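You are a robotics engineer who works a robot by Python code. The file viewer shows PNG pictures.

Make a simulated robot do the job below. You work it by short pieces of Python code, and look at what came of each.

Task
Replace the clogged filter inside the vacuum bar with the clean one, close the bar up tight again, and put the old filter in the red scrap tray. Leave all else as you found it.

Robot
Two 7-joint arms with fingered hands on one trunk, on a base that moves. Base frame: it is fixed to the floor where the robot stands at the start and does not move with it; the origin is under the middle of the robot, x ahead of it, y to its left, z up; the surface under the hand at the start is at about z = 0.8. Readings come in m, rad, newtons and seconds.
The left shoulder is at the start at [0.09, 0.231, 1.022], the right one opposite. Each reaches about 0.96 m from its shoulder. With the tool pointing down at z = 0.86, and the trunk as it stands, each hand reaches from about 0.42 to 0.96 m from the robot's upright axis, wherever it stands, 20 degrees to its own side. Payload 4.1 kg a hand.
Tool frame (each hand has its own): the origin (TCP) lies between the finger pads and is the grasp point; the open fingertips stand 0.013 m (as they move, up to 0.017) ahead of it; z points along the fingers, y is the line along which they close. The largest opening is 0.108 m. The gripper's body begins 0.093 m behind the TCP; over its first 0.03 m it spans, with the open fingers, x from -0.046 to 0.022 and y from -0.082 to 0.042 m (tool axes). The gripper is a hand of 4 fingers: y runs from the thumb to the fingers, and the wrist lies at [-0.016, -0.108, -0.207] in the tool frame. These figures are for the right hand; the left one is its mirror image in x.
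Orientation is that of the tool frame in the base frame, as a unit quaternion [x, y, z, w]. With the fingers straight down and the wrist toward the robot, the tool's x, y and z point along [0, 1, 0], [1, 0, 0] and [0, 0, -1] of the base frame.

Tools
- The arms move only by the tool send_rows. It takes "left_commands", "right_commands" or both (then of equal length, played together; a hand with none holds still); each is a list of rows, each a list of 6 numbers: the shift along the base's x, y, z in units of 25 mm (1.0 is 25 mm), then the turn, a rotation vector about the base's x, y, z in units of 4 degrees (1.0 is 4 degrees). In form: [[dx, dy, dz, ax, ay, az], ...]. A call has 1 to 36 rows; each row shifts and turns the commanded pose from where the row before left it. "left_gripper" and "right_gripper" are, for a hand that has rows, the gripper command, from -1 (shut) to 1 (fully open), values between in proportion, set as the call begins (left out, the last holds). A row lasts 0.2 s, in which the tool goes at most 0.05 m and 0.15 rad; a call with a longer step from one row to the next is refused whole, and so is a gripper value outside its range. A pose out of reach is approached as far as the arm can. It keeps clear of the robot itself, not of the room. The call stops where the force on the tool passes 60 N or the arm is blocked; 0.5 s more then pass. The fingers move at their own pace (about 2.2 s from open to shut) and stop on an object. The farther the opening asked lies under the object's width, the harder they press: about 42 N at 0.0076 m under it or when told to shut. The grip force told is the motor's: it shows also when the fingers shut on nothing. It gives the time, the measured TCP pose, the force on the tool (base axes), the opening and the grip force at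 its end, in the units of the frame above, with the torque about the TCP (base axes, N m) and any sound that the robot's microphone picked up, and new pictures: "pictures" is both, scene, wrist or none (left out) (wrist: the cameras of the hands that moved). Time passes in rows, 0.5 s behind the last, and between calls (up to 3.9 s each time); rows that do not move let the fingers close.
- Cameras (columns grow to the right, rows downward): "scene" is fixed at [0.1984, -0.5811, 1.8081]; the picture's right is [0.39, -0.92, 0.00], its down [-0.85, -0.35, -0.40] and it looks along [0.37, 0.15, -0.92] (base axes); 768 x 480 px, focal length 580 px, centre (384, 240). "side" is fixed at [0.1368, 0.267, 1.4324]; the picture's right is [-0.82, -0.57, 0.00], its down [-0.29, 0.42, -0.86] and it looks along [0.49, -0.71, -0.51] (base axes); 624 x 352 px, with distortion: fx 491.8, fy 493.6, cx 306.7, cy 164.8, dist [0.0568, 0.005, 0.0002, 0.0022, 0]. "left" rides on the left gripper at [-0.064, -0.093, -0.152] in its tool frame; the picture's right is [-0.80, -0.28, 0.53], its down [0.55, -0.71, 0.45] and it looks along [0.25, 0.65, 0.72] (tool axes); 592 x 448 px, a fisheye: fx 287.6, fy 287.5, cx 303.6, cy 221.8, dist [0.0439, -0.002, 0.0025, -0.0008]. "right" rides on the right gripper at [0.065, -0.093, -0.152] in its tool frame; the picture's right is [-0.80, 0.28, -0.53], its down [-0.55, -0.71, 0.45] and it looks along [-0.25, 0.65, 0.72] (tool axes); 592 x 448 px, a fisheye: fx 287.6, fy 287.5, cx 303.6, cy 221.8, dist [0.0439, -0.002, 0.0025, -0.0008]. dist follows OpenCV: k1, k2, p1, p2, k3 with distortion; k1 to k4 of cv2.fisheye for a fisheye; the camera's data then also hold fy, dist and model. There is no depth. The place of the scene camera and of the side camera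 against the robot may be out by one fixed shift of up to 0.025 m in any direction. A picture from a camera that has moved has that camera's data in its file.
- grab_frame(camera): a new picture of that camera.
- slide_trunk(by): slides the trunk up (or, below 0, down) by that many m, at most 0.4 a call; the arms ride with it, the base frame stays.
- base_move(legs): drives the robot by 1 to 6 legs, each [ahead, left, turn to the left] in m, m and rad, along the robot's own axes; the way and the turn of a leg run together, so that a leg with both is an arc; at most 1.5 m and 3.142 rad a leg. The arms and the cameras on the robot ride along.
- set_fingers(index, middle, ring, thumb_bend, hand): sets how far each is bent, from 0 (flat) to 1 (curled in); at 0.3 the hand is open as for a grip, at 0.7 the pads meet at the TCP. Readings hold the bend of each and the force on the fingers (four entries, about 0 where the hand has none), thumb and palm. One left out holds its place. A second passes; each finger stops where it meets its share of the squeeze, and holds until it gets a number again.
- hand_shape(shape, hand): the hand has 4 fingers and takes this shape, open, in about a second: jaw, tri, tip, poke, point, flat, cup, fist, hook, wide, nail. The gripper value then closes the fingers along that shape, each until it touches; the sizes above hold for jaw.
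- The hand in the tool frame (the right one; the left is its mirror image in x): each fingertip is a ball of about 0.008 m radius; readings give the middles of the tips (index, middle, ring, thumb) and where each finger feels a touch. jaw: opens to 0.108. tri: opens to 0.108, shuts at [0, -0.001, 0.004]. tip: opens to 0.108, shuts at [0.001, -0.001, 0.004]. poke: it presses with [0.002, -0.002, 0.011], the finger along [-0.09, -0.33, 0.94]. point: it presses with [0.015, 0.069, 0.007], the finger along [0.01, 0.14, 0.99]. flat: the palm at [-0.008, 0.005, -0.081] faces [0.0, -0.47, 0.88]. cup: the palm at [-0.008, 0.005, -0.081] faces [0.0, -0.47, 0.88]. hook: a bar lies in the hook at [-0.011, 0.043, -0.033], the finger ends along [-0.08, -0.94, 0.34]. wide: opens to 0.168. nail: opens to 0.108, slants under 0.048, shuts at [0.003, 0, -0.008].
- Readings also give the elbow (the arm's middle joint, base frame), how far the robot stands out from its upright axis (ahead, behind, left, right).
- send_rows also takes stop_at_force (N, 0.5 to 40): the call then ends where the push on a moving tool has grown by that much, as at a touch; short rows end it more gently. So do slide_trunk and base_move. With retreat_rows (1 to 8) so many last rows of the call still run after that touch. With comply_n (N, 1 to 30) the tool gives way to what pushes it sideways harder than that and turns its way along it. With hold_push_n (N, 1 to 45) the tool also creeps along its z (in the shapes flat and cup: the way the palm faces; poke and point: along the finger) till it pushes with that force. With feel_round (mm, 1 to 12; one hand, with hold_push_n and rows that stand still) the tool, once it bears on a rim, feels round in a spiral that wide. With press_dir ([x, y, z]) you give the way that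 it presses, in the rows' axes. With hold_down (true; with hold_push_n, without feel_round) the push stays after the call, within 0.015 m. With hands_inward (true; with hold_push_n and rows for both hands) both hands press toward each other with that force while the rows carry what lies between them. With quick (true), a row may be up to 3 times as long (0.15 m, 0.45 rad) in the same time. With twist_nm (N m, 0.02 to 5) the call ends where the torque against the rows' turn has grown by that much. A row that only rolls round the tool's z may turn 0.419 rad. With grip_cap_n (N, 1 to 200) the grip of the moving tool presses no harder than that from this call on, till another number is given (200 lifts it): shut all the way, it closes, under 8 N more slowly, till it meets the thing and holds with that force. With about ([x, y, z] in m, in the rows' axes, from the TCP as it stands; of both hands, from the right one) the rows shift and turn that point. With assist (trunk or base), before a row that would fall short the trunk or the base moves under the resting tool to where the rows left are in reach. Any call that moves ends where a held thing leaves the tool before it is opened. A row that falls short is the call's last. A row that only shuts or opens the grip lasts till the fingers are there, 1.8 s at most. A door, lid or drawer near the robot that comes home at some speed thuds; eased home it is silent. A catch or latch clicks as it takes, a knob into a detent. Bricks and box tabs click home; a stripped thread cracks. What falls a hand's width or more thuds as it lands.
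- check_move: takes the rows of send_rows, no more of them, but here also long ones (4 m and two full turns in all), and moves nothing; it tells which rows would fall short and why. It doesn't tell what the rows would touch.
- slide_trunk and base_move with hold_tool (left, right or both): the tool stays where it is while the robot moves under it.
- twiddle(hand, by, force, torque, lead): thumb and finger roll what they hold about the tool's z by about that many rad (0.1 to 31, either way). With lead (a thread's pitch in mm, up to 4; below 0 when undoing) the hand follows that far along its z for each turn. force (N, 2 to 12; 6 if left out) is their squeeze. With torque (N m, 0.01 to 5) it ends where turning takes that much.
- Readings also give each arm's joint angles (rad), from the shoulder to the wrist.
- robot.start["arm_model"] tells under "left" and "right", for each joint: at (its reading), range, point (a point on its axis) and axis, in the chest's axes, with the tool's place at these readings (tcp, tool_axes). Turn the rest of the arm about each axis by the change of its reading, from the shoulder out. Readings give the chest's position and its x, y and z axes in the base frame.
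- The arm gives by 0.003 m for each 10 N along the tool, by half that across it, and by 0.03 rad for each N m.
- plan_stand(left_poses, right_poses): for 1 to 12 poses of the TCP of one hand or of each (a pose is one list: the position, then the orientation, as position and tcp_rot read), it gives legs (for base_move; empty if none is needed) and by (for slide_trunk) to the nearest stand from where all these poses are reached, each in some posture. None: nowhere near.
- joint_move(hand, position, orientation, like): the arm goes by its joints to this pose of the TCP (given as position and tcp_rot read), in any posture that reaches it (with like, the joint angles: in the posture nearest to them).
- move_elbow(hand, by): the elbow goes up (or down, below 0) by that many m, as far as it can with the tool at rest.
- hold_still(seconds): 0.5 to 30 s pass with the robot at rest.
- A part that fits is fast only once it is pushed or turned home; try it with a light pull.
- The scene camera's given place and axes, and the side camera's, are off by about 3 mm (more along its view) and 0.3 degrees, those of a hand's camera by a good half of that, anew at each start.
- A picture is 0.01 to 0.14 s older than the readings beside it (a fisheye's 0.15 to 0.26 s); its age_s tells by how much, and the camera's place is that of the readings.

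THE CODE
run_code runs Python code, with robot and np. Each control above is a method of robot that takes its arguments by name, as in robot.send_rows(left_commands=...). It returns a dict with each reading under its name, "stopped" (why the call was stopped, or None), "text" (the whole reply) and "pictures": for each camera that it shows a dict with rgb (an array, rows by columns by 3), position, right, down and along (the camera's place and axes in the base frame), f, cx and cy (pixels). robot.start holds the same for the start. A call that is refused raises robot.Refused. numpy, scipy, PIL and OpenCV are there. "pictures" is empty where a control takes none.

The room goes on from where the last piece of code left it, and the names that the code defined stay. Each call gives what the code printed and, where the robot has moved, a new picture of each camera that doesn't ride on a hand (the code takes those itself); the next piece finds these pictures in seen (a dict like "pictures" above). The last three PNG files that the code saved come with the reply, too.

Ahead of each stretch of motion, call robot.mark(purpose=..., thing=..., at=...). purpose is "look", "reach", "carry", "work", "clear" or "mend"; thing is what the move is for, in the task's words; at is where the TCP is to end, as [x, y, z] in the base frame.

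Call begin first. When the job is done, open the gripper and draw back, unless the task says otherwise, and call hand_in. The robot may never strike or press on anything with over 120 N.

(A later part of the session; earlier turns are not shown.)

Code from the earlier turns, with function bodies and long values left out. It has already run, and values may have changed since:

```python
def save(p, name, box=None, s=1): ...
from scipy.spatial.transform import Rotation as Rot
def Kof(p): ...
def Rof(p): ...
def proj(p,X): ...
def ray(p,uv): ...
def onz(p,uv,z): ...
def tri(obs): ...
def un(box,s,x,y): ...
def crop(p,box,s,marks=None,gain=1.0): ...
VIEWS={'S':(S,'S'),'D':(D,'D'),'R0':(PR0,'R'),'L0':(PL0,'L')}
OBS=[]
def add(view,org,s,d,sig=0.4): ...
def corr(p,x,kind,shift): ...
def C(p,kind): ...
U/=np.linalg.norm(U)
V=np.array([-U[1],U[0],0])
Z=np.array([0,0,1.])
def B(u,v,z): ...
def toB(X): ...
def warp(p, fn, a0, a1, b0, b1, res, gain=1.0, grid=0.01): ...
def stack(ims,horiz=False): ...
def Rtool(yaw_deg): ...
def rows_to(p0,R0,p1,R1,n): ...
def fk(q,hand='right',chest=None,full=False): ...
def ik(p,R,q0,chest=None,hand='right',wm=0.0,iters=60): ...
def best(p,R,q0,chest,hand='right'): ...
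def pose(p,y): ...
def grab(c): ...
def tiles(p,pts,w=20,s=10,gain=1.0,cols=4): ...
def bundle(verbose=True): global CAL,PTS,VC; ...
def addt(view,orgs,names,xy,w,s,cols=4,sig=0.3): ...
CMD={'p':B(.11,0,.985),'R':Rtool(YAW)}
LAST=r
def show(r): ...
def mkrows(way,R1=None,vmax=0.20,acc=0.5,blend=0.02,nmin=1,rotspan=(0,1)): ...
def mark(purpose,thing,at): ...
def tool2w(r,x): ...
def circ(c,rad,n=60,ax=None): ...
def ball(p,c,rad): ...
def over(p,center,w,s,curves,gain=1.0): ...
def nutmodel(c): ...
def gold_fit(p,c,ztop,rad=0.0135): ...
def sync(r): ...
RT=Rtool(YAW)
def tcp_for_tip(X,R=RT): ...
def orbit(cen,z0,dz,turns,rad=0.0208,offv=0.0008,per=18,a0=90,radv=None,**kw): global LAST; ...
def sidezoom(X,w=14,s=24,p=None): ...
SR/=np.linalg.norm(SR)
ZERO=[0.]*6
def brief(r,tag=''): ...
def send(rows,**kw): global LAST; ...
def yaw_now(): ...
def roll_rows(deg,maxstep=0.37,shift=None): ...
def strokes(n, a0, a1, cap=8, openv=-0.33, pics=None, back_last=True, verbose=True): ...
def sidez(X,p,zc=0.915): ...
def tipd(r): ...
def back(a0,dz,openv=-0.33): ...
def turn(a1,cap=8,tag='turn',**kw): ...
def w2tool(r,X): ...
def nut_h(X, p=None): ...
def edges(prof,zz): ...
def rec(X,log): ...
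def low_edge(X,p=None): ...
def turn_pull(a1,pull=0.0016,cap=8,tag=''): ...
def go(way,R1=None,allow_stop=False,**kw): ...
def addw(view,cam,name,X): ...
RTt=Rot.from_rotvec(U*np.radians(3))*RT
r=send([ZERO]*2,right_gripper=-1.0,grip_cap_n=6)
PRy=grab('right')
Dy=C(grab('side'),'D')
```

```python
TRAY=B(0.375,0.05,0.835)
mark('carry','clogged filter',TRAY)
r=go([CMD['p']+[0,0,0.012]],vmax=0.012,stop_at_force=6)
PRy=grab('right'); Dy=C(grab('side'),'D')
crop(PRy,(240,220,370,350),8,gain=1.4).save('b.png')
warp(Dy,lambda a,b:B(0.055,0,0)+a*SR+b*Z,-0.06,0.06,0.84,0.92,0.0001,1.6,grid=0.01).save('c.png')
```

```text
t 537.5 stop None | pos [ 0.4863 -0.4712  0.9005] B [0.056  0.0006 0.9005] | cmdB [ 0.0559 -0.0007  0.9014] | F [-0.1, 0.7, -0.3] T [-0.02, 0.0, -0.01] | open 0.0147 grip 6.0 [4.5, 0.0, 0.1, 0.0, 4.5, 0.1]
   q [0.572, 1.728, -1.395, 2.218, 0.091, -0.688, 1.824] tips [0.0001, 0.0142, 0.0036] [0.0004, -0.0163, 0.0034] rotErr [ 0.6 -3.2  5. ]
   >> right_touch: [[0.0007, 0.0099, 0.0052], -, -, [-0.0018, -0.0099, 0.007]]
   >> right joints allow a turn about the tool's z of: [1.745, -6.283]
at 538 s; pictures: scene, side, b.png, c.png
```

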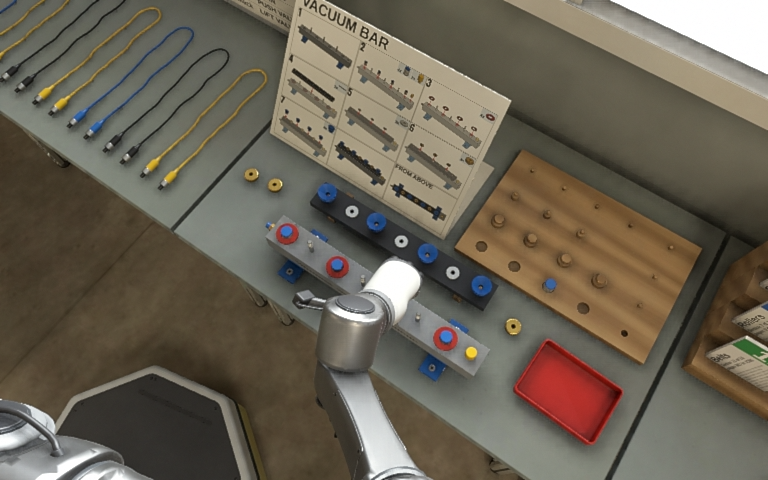

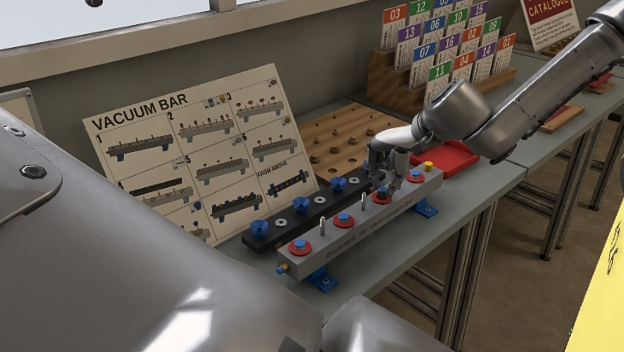

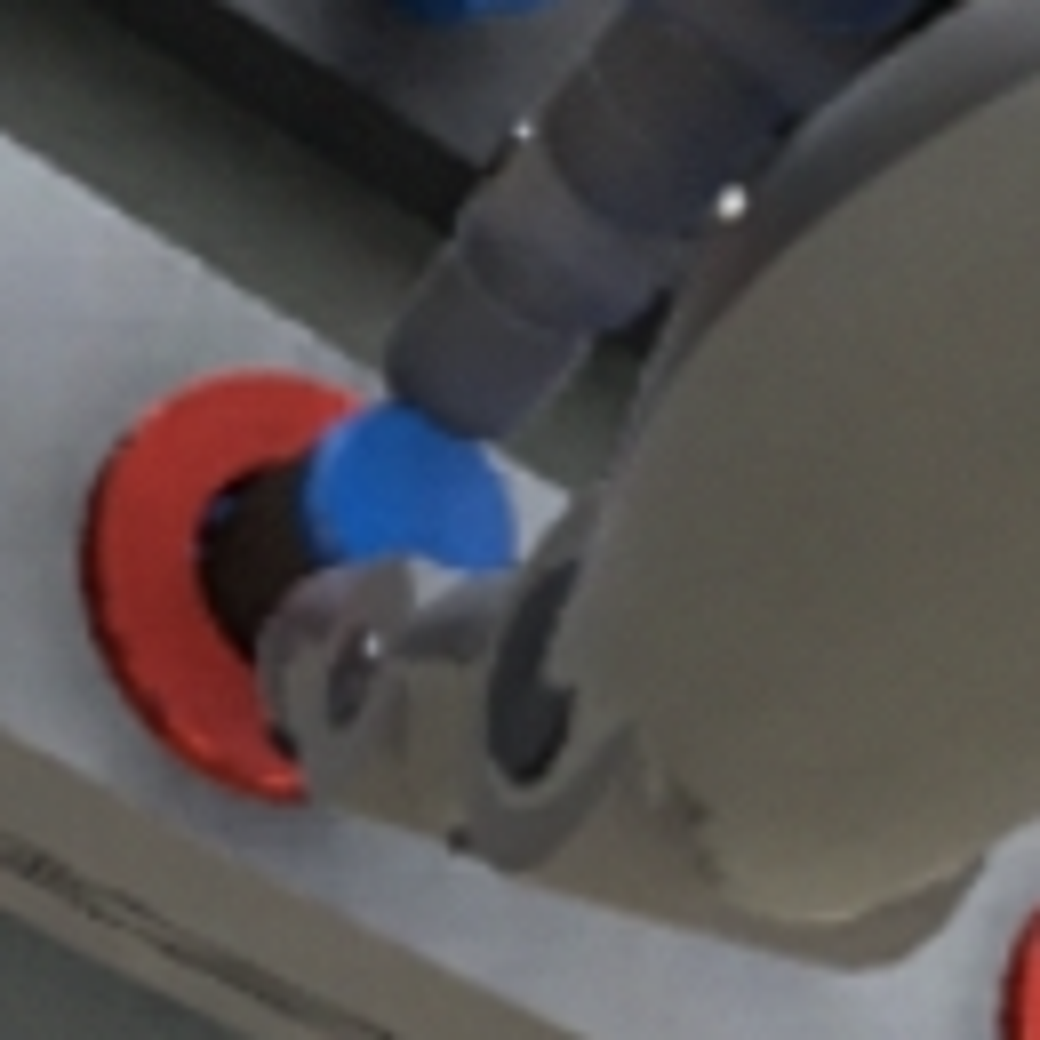

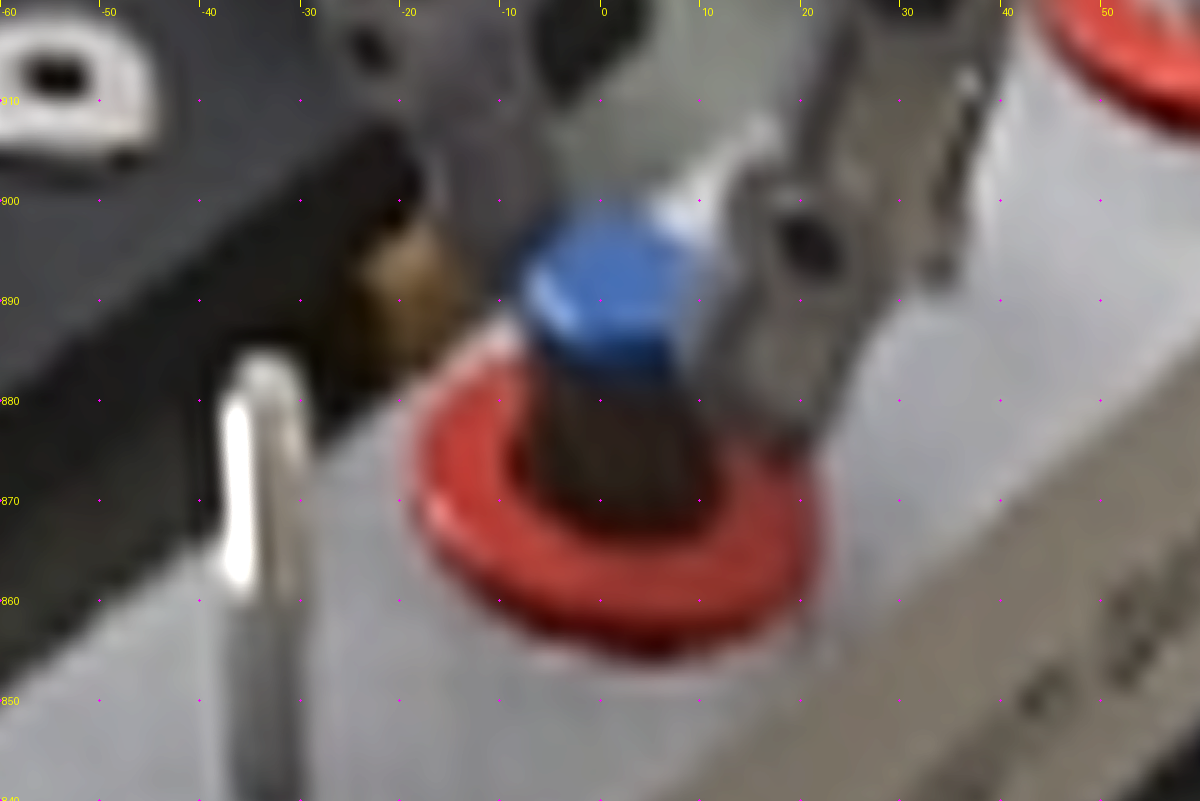

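```python
r=go([CMD['p']+[0,0,0.03]],vmax=0.025,stop_at_force=6)
PRz=grab('right'); Dz=C(grab('side'),'D'); rz=r
crop(PRz,(230,220,370,360),8,gain=1.4).save('b.png')
warp(Dz,lambda a,b:B(0.055,0,0)+a*SR+b*Z,-0.05,0.05,0.845,0.945,0.0001,1.6,grid=0.01).save('c.png')
```

```text
t 540.0 stop None | pos [ 0.4843 -0.4718  0.9311] B [ 0.057  -0.0012  0.9311] | cmdB [ 0.0559 -0.0007  0.9314] | F [0.7, 0.1, -0.1] T [-0.03, -0.03, -0.01] | open 0.0147 grip 6.1 [4.3, 0.0, 0.0, 0.0, 4.4, 0.0]
   q [0.611, 1.791, -1.375, 2.274, 0.18, -0.689, 1.77] tips [0.0001, 0.0142, 0.0036] [0.0004, -0.0163, 0.0034] rotErr [ 0.6 -3.2  5. ]
   >> right_touch: [[0.0013, 0.0104, 0.0059], -, -, [0.0, -0.0099, 0.0062]]
   >> right joints allow a turn about the tool's z of: [1.745, -0.524]
at 540 s; pictures: scene, side, b.png, c.png
```

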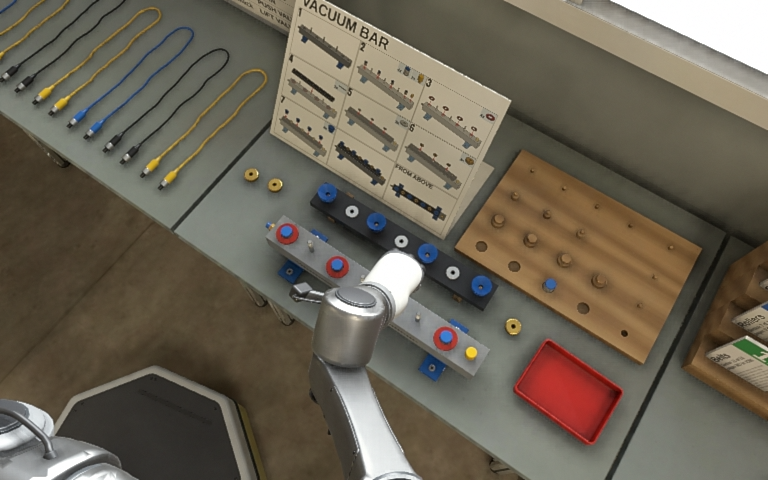

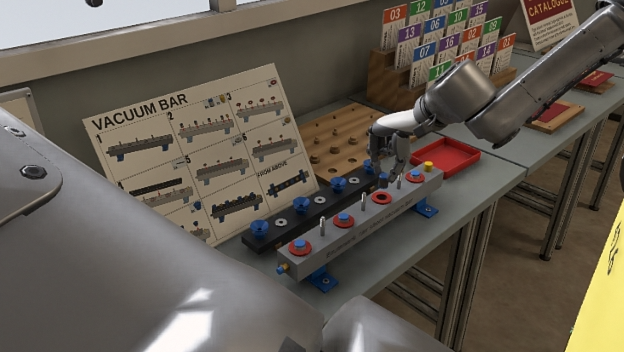

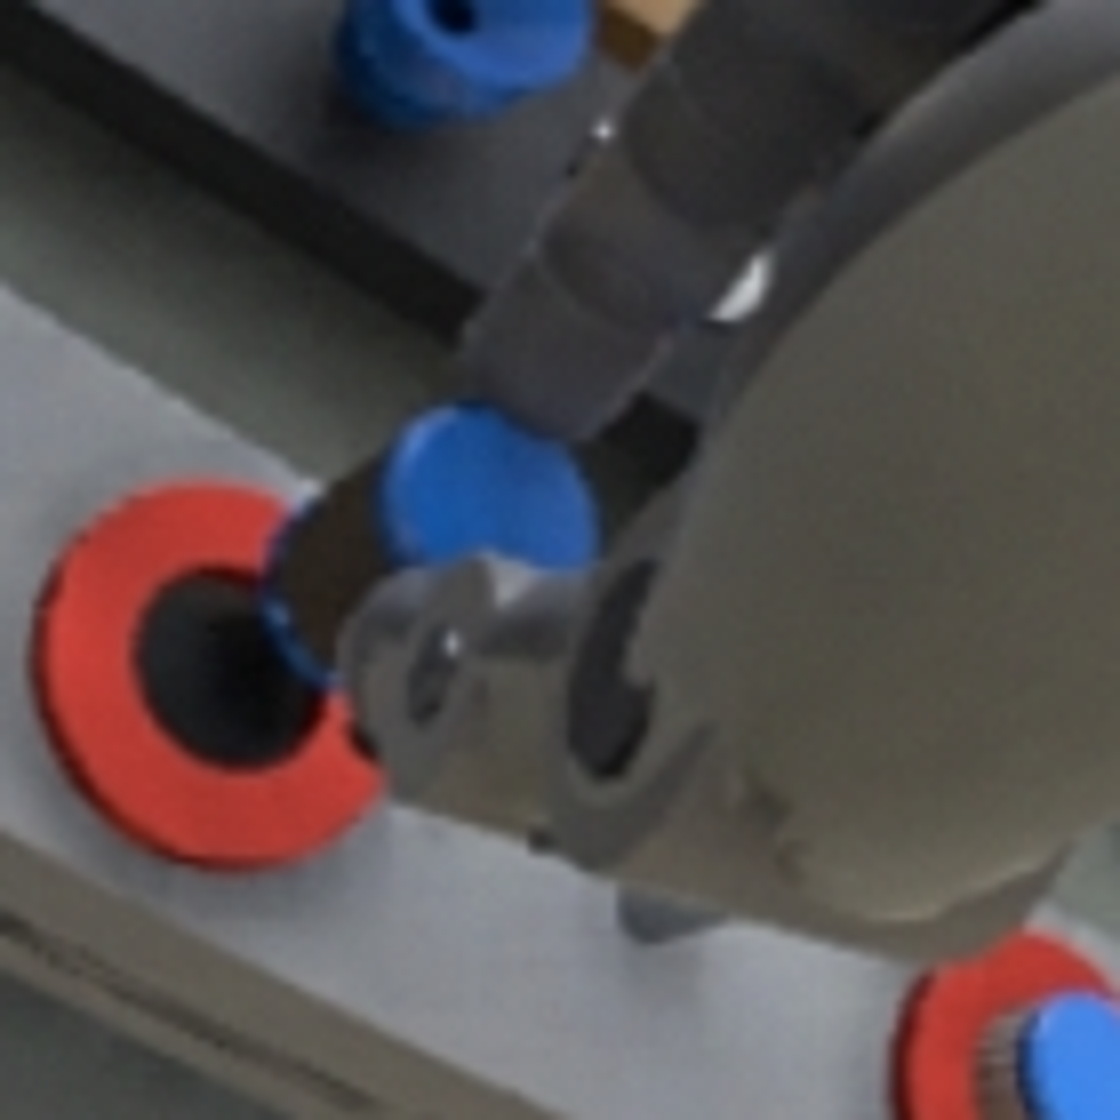

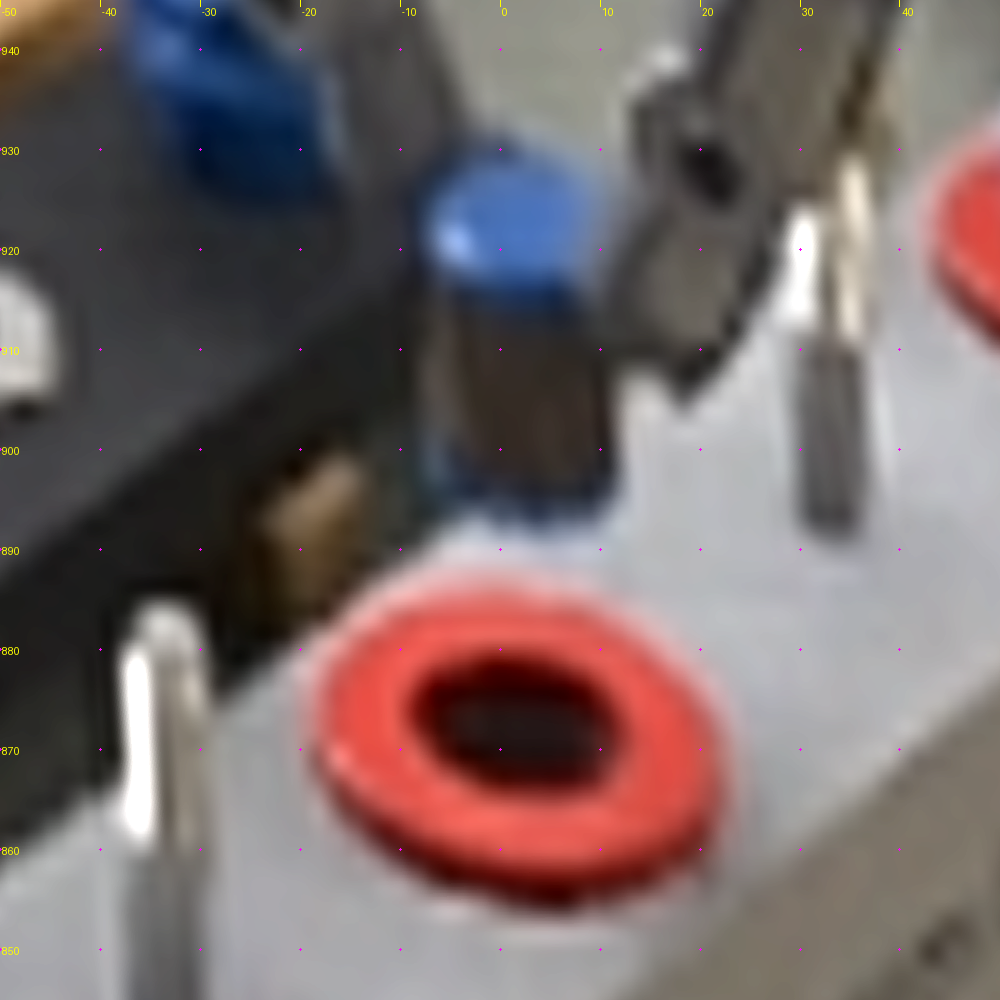

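```python
p=CMD['p'].copy()
r=go([p+[0,0,0.03]+0.015*V,B(0.365,0.055,0.955),B(0.365,0.055,0.847)],RT,blend=0.06,vmax=0.18)
r=go([B(0.365,0.055,0.828)],vmax=0.015,stop_at_force=2.5)
PRa1=grab('right'); save(PRa1,'a.png',None,2)
```

```text
t 542.2 stop stopped in row 9 (right hand): the held thing left the tool; the commanded pose is now the measured one | pos [ 0.4898 -0.5932  0.9572] B [0.1748 0.0287 0.9572] | cmdB [0.1748 0.0287 0.9572] | F [0.3, -0.6, -0.1] T [-0.01, 0.03, 0.0] | open 0.0031 grip 0.1 [0.0, 0.0, 0.1, 0.1, 0.0, 0.0]
   q [0.599, 1.922, -1.363, 2.033, 0.41, -0.328, 1.539] tips [0.0017, 0.0096, 0.0036] [0.0012, -0.0104, 0.0038] rotErr [-12.2 -35.7   8.1]
   >> right joints allow a turn about the tool's z of: [2.269, -0.175]
   >> heard: thud
   >> stopped in row 9 (right hand): the held thing left the tool; the commanded pose is now the measured one
Traceback (most recent call last):
  File "code66", line 3, in <module>
    r=go([p+[0,0,0.03]+0.015*V,B(0.365,0.055,0.955),B(0.365,0.055,0.847)],RT,blend=0.06,vmax=0.18)
  File "code44", line 8, in go
    if not (allow_stop or 'stop_at_force' in kw): raise RuntimeError('stopped: '+r['stopped'])
                                                  ^^^^^^^^^^^^^^^^^^^^^^^^^^^^^^^^^^^^^^^^^^^^
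RuntimeError: stopped: stopped in row 9 (right hand): the held thing left the tool; the commanded pose is now the measured one
at 542 s; pictures: scene, side
```

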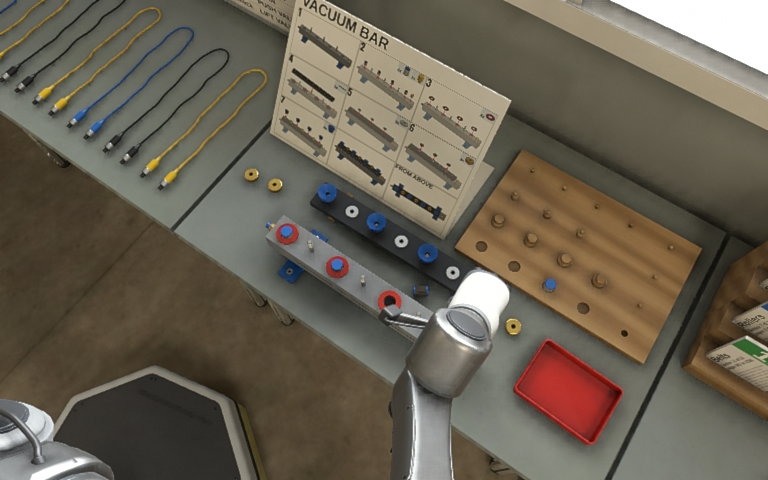

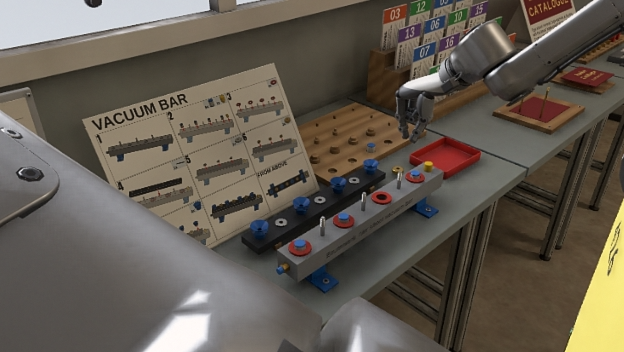

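```python
sync(LAST)
r=robot.hold_still(seconds=2.0)
Sm=grab('scene'); Smc=C(Sm,'S'); PRm1=grab('right'); save(PRm1,'a.png',None,2)
warp(Smc,lambda a,b:B(a,b,0.811),-0.02,0.22,-0.03,0.17,0.0002,1.4,grid=0.01).save('b.png')
stack([crop(p,(370,240,480,320),7,gain=1.4) for p in (seen['scene'],Sm)],True).save('c.png')
```

```text
at 544 s; pictures: scene, side, a.png, b.png, c.png
```

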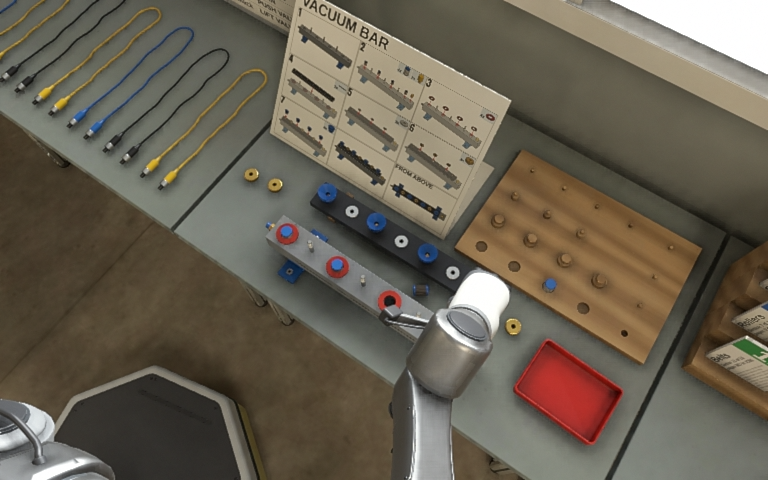

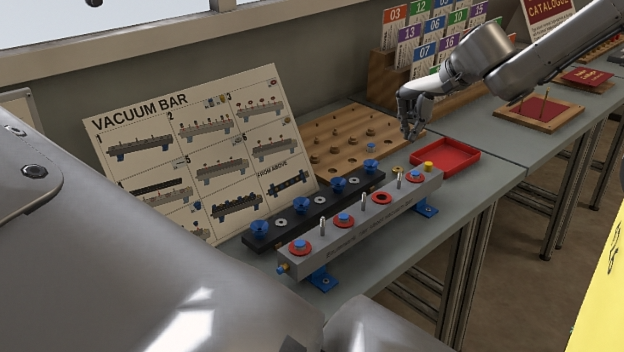

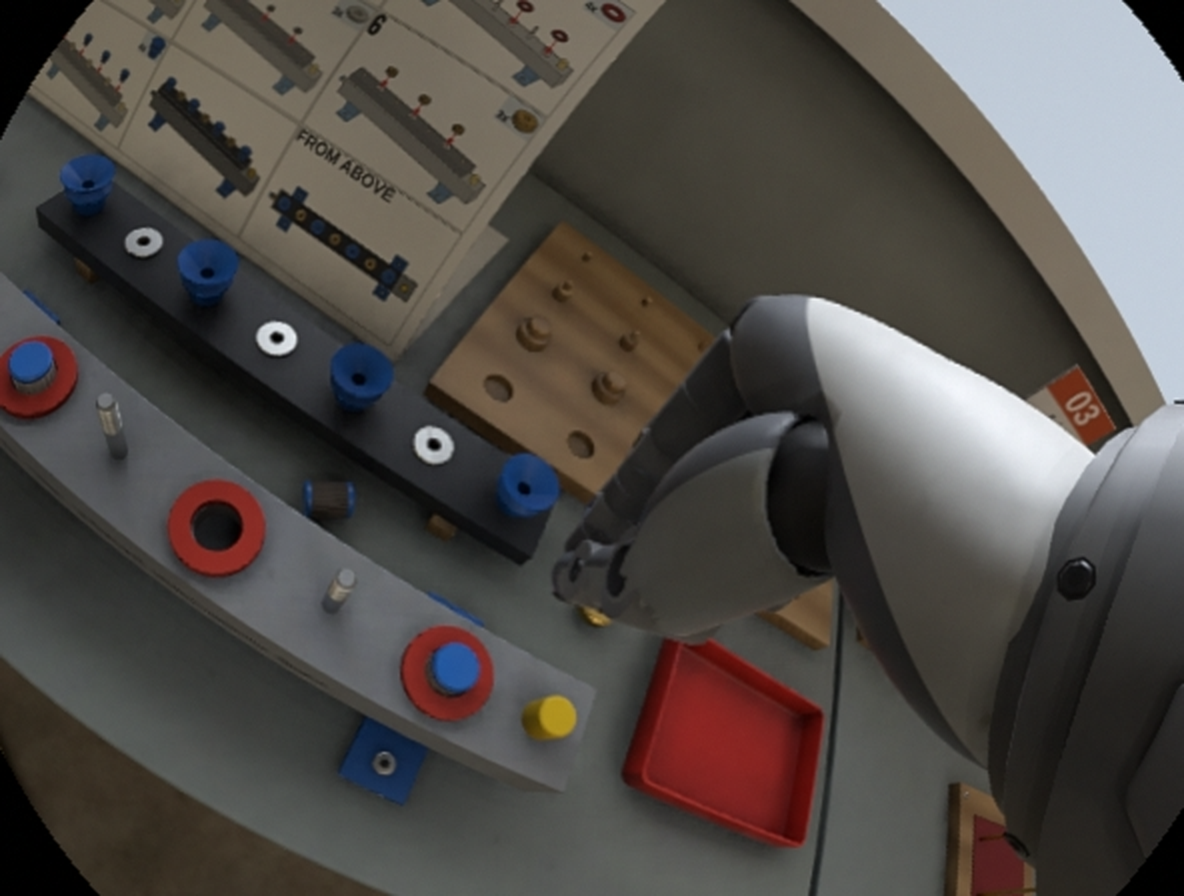

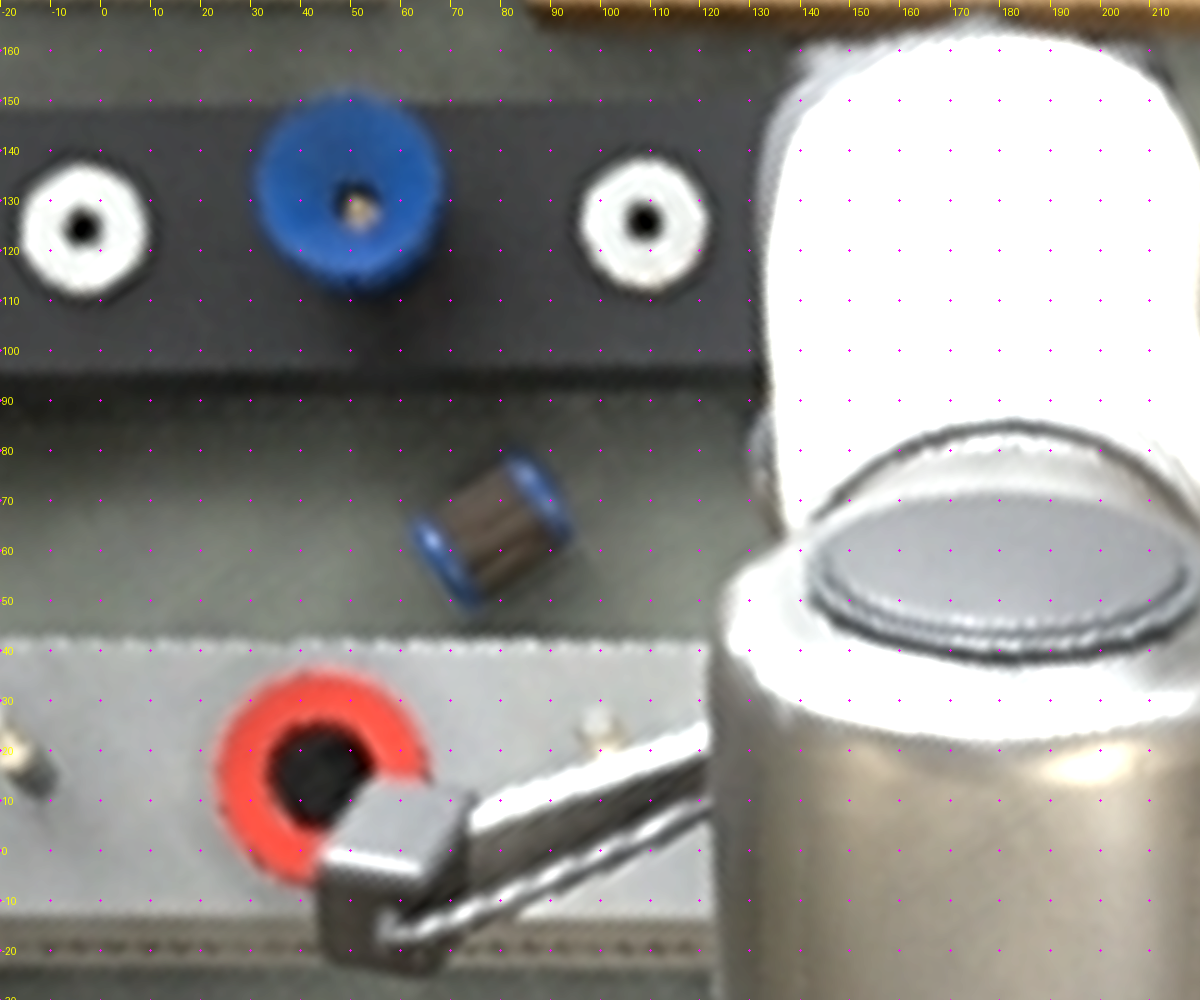

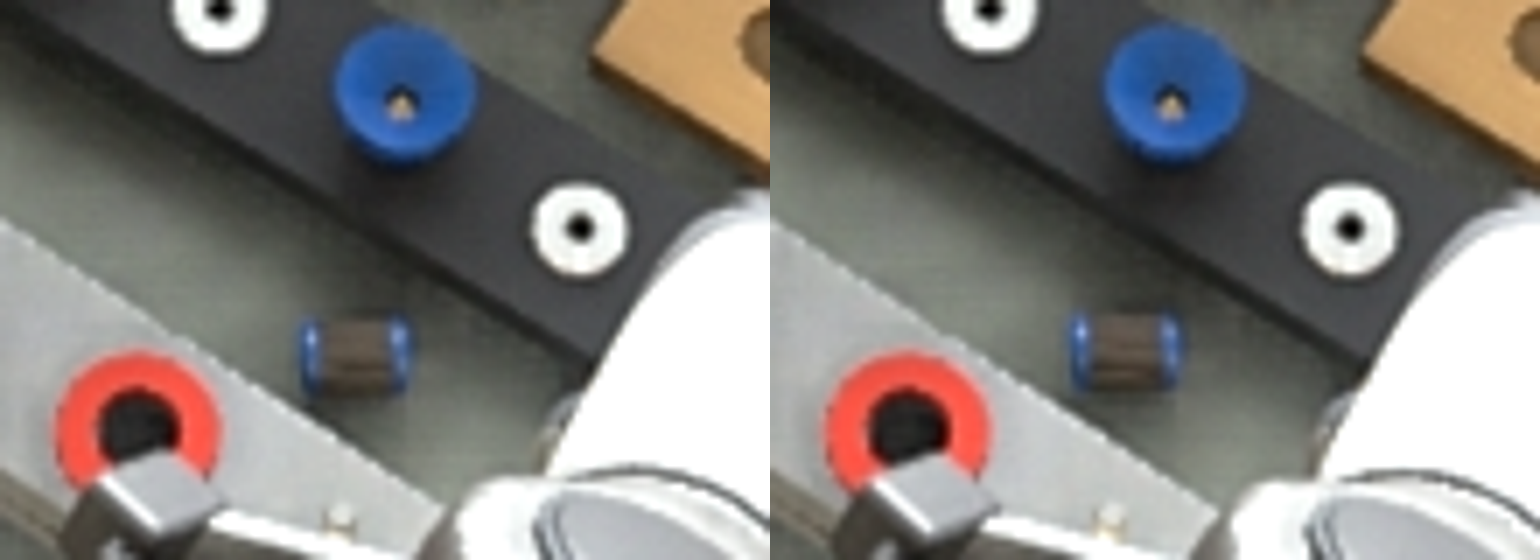

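```python
FN=PTS['filt'].copy(); print(toB(FN))
mark('reach','clean filter',[FN[0],FN[1],0.832])
r=go([B(0.2645,0.1985,0.93),B(0.2645,0.1985,0.860)],RT,blend=0.06,grip=-0.33)
PRb1=grab('right'); Rb=C(PRb1,'R'); Db=C(grab('side'),'D')
im,o=over(Rb,FN,40,10,[circ(FN,0.010)],1.4); im.save('a.png'); print(o)
save(PRb1,'b.png',None,2)
```

```text
[0.265  0.1987 0.8325]
t 547.7 stop None | pos [ 0.637  -0.7171  0.8611] B [0.2664 0.1979 0.8611] | cmdB [0.2645 0.1985 0.86  ] | F [-0.1, 0.8, -0.3] T [-0.02, -0.01, -0.03] | open 0.0363 grip 0.1 [0.1, 0.0, 0.0, 0.0, 0.0, 0.0]
   q [0.86, 1.407, -1.393, 1.19, 1.621, -0.387, 0.251] tips [-0.0005, 0.026, 0.004] [-0.0018, -0.0254, 0.0028] rotErr [ 4.1 -1.8  0.9]
   >> right joints allow a turn about the tool's z of: [0.0, 0.0]
(237, 249)
at 548 s; pictures: scene, side, a.png, b.png
```

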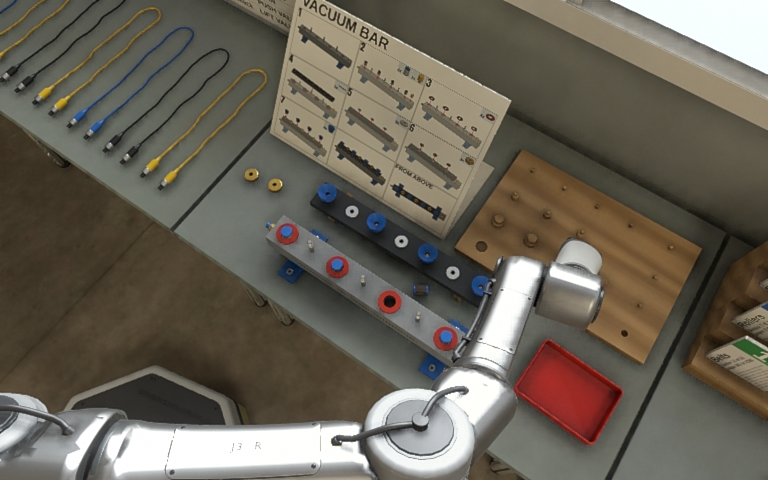

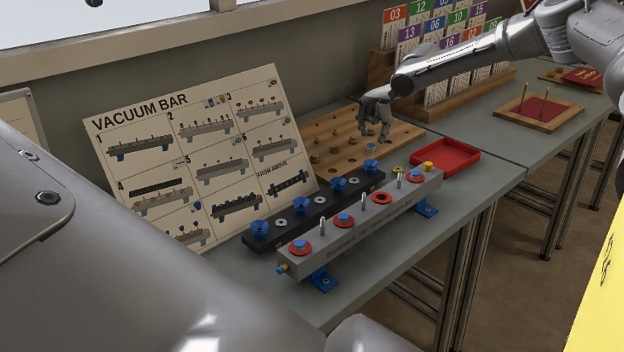

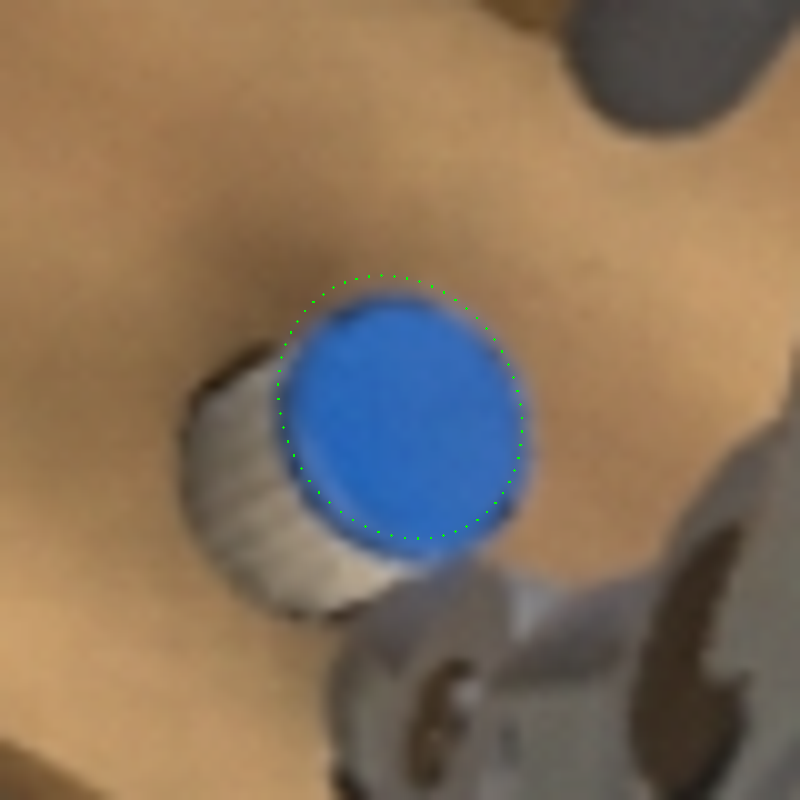

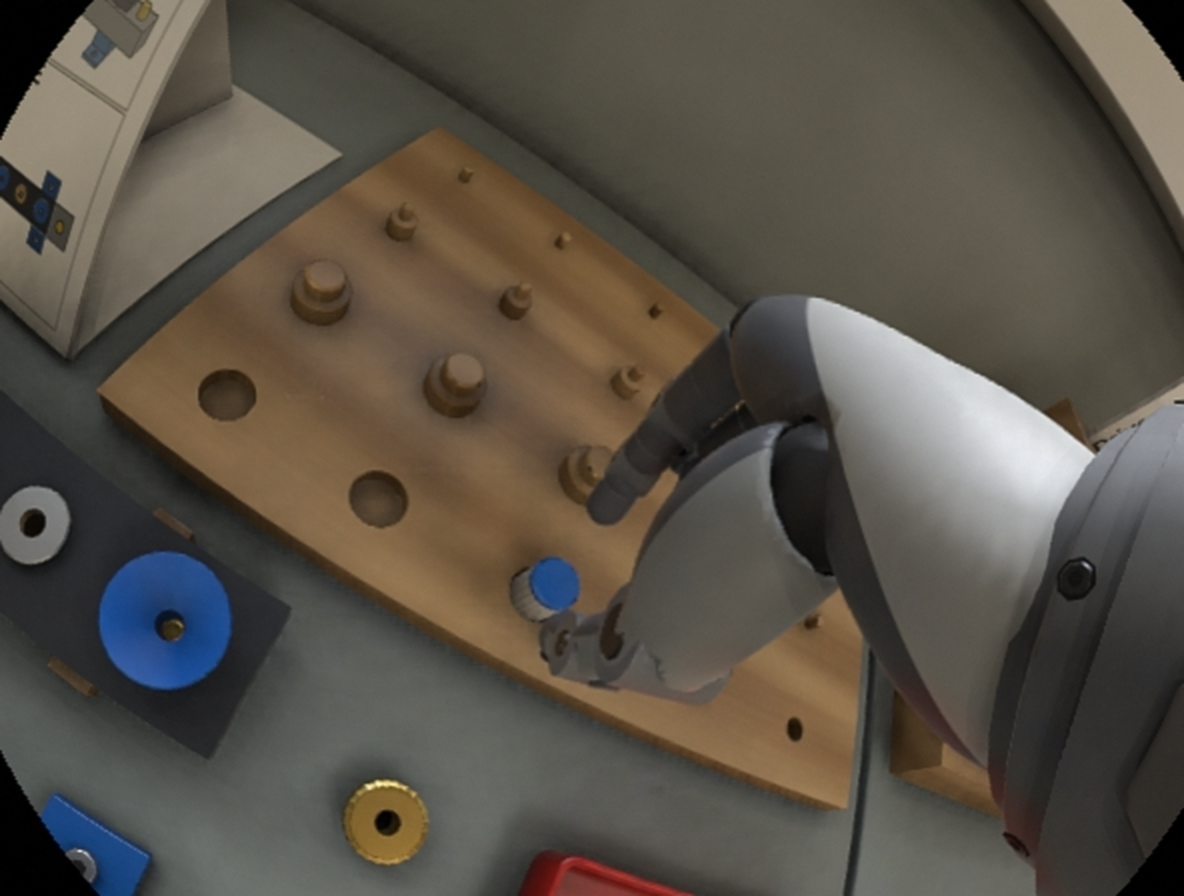

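```python
VIEWS['Rb']=(PRb1,'R'); OBS.append(('Rb','filt',np.array(un(o,10,409,428)),0.3))
add('Rb',(0,0),2,dict(h1=(227,394),h2=(379,498),h5=(795,729),pk3=(387,822)),0.5)
sd=bundle(False)
for n in ['filt','h1','h2','pk1','pk2','pk3','n1','n2','n3']: print(n,toB(PTS[n]),sd[n]*1000)
Rb=C(PRb1,'R'); X=onz(Rb,un(o,10,409,428),PTS['filt'][2]); print('tool',w2tool(LAST,X),toB(X))
tg=0.5*(X+CMD['p']+X-np.array(LAST['right_position']))+0.0008*V; tg[2]=PTS['filt'][2]-0.0022; print(toB(tg))
r=go([tg],vmax=0.05,nmin=4)
PRb2=grab('right')
r=send([ZERO]*2,right_gripper=-1.0,grip_cap_n=8); show(r)
PRb3=grab('right'); Db=C(grab('side'),'D')
stack([crop(p,(240,220,370,350),6,gain=1.4) for p in (PRb2,PRb3)],True).save('a.png')
warp(Db,lambda a,b:B(0.265,0.198,0)+a*SR+b*Z,-0.05,0.05,0.79,0.87,0.0001,1.6,grid=0.01).save('c.png')
```

```text
filt [0.2656 0.1979 0.8324] [0.9962 1.0822 1.7453]
h1 [0.1258 0.1981 0.8154] [0.9287 0.8805 1.535 ]
h2 [0.1957 0.1976 0.8161] [0.9647 0.9533 1.6298]
pk1 [-0.273   0.0844  0.8142] [1.4964 1.4559 2.3803]
pk2 [-0.3259  0.0768  0.8136] [1.4696 1.5712 2.3338]
pk3 [0.2494 0.0993 0.8128] [0.9619 1.0192 2.2377]
n1 [-0.1094 -0.0004  0.9086] [0.7534 0.7897 1.3079]
n2 [ 0.0005 -0.0009  0.9087] [0.7685 0.7438 1.3403]
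n3 [ 0.1109 -0.0007  0.9077] [0.9096 0.8828 1.7079]
tool [ 0.0001 -0.0004  0.0287] [0.2661 0.1976 0.8324]
[0.2652 0.1987 0.8302]
t 549.2 stop None | pos [ 0.6392 -0.7165  0.8314] B [0.2653 0.1999 0.8314] | cmdB [0.2652 0.1987 0.8302] | F [0.0, -0.6, -0.8] T [-0.02, 0.0, 0.0] | open 0.0363 grip 0.1 [0.0, 0.1, 0.1, 0.0, 0.0, 0.1]
   q [0.822, 1.346, -1.374, 1.117, 1.649, -0.361, 0.201] tips [-0.0005, 0.026, 0.004] [-0.0018, -0.0254, 0.0028] rotErr [4.4 1.  0.9]
   >> right joints allow a turn about the tool's z of: [0.0, 0.0]
t 551.1 stop None | pos [ 0.6392 -0.7165  0.8314] B [0.2653 0.1999 0.8314] | cmdB [0.2652 0.1987 0.8302] | F [0.1, 0.0, -0.1] T [-0.01, -0.02, 0.02] | open 0.0149 grip 8.2 [7.5, 0.0, 0.1, 0.0, 7.0, 0.0]
   q [0.822, 1.346, -1.374, 1.119, 1.646, -0.361, 0.202] tips [0.0015, 0.014, 0.0039] [-0.0001, -0.0172, 0.0031] rotErr [ 4.1 -1.8  0.9]
   >> right_mean force: [0.27, -0.04, -0.03]
   >> right_touch: [[-0.0002, 0.009, 0.0038], -, -, [-0.0015, -0.0112, 0.0029]]
   >> right joints allow a turn about the tool's z of: [0.0, 0.0]
at 551 s; pictures: scene, side, a.png, c.png
```

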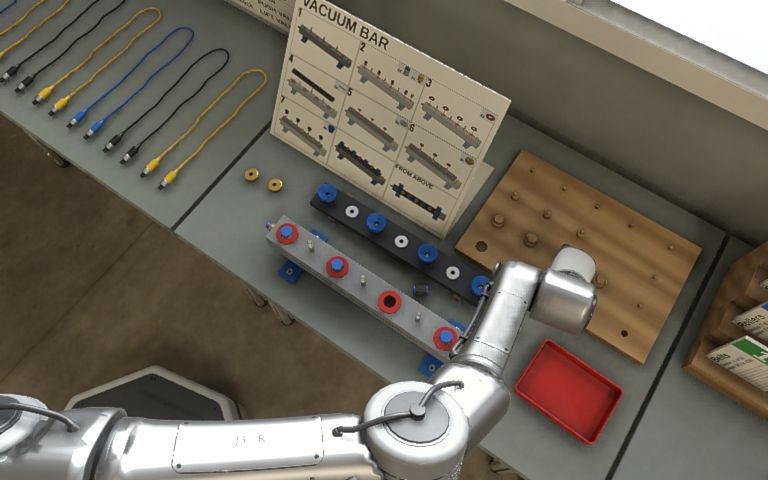

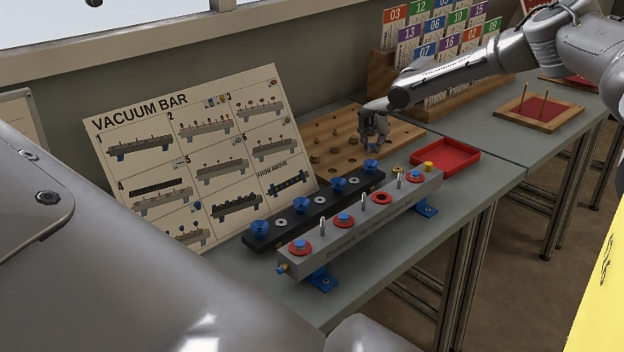

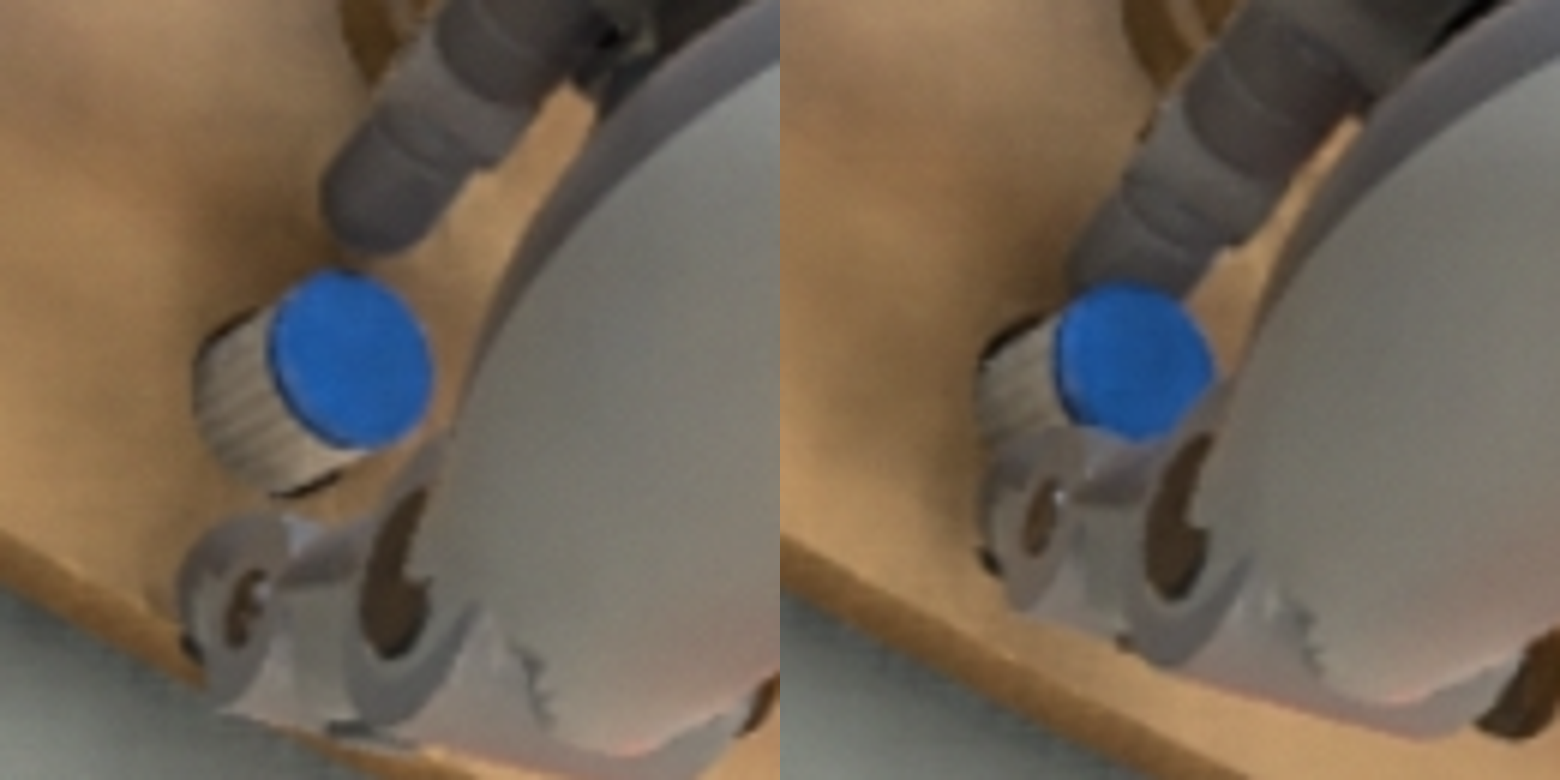

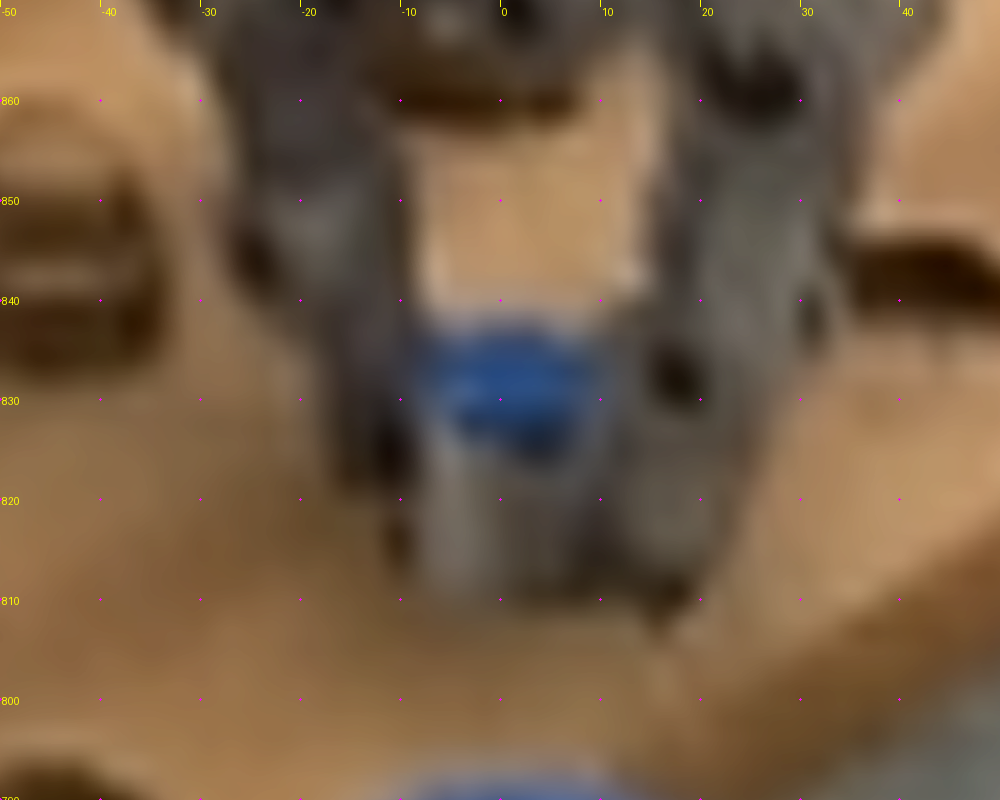

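```python
mark('carry','clean filter',B(0.0555,-0.0005,0.887))
p=CMD['p'].copy()
r=go([p+[0,0,0.016]],vmax=0.03,stop_at_force=6); assert not r['stopped']
PRb4=grab('right')
p=CMD['p'].copy()
r=go([p+[0,0,0.085],B(0.06,0.02,0.945),B(0.0555,-0.0005,0.925),B(0.0555,-0.0005,0.906)],blend=0.05,vmax=0.16)
PRc1=grab('right'); Rc1=C(PRc1,'R'); Dc1=C(grab('side'),'D')
stack([crop(p,(240,220,370,350),6,gain=1.4) for p in (PRb4,PRc1)],True).save('a.png')
warp(Dc1,lambda a,b:B(0.055,0,0)+a*SR+b*Z,-0.05,0.05,0.845,0.925,0.0001,1.6,grid=0.01).save('c.png')
```

```text
t 552.4 stop None | pos [ 0.637  -0.7164  0.8465] B [0.2657 0.1978 0.8465] | cmdB [0.2652 0.1987 0.8462] | F [0.2, -0.4, -0.3] T [-0.04, 0.02, 0.01] | open 0.0151 grip 8.0 [7.9, 0.0, 0.1, 0.0, 7.6, 0.0]
   q [0.836, 1.379, -1.375, 1.161, 1.621, -0.377, 0.239] tips [0.0015, 0.014, 0.0039] [-0.0001, -0.0172, 0.0031] rotErr [4.4 1.  0.9]
   >> right_touch: [[0.0002, 0.0082, 0.0049], -, -, [-0.0011, -0.0105, 0.0031]]
   >> right joints allow a turn about the tool's z of: [0.0, 0.0]
t 557.0 stop None | pos [ 0.4857 -0.4708  0.907 ] B [ 0.0557 -0.0001  0.907 ] | cmdB [ 0.0555 -0.0005  0.906 ] | F [-0.1, 0.7, 0.0] T [-0.02, 0.0, -0.03] | open 0.0151 grip 7.7 [7.6, 0.0, 0.0, 0.1, 7.5, 0.1]
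   q [0.539, 1.744, -1.281, 2.25, 0.297, -0.707, 1.674] tips [0.0015, 0.014, 0.0039] [-0.0001, -0.0172, 0.0031] rotErr [4.4 1.  0.9]
   >> right_touch: [[0.0005, 0.0086, 0.0041], -, -, [-0.0005, -0.0107, 0.0031]]
   >> right joints allow a turn about the tool's z of: [1.745, -0.524]
at 557 s; pictures: scene, side, a.png, c.png
```

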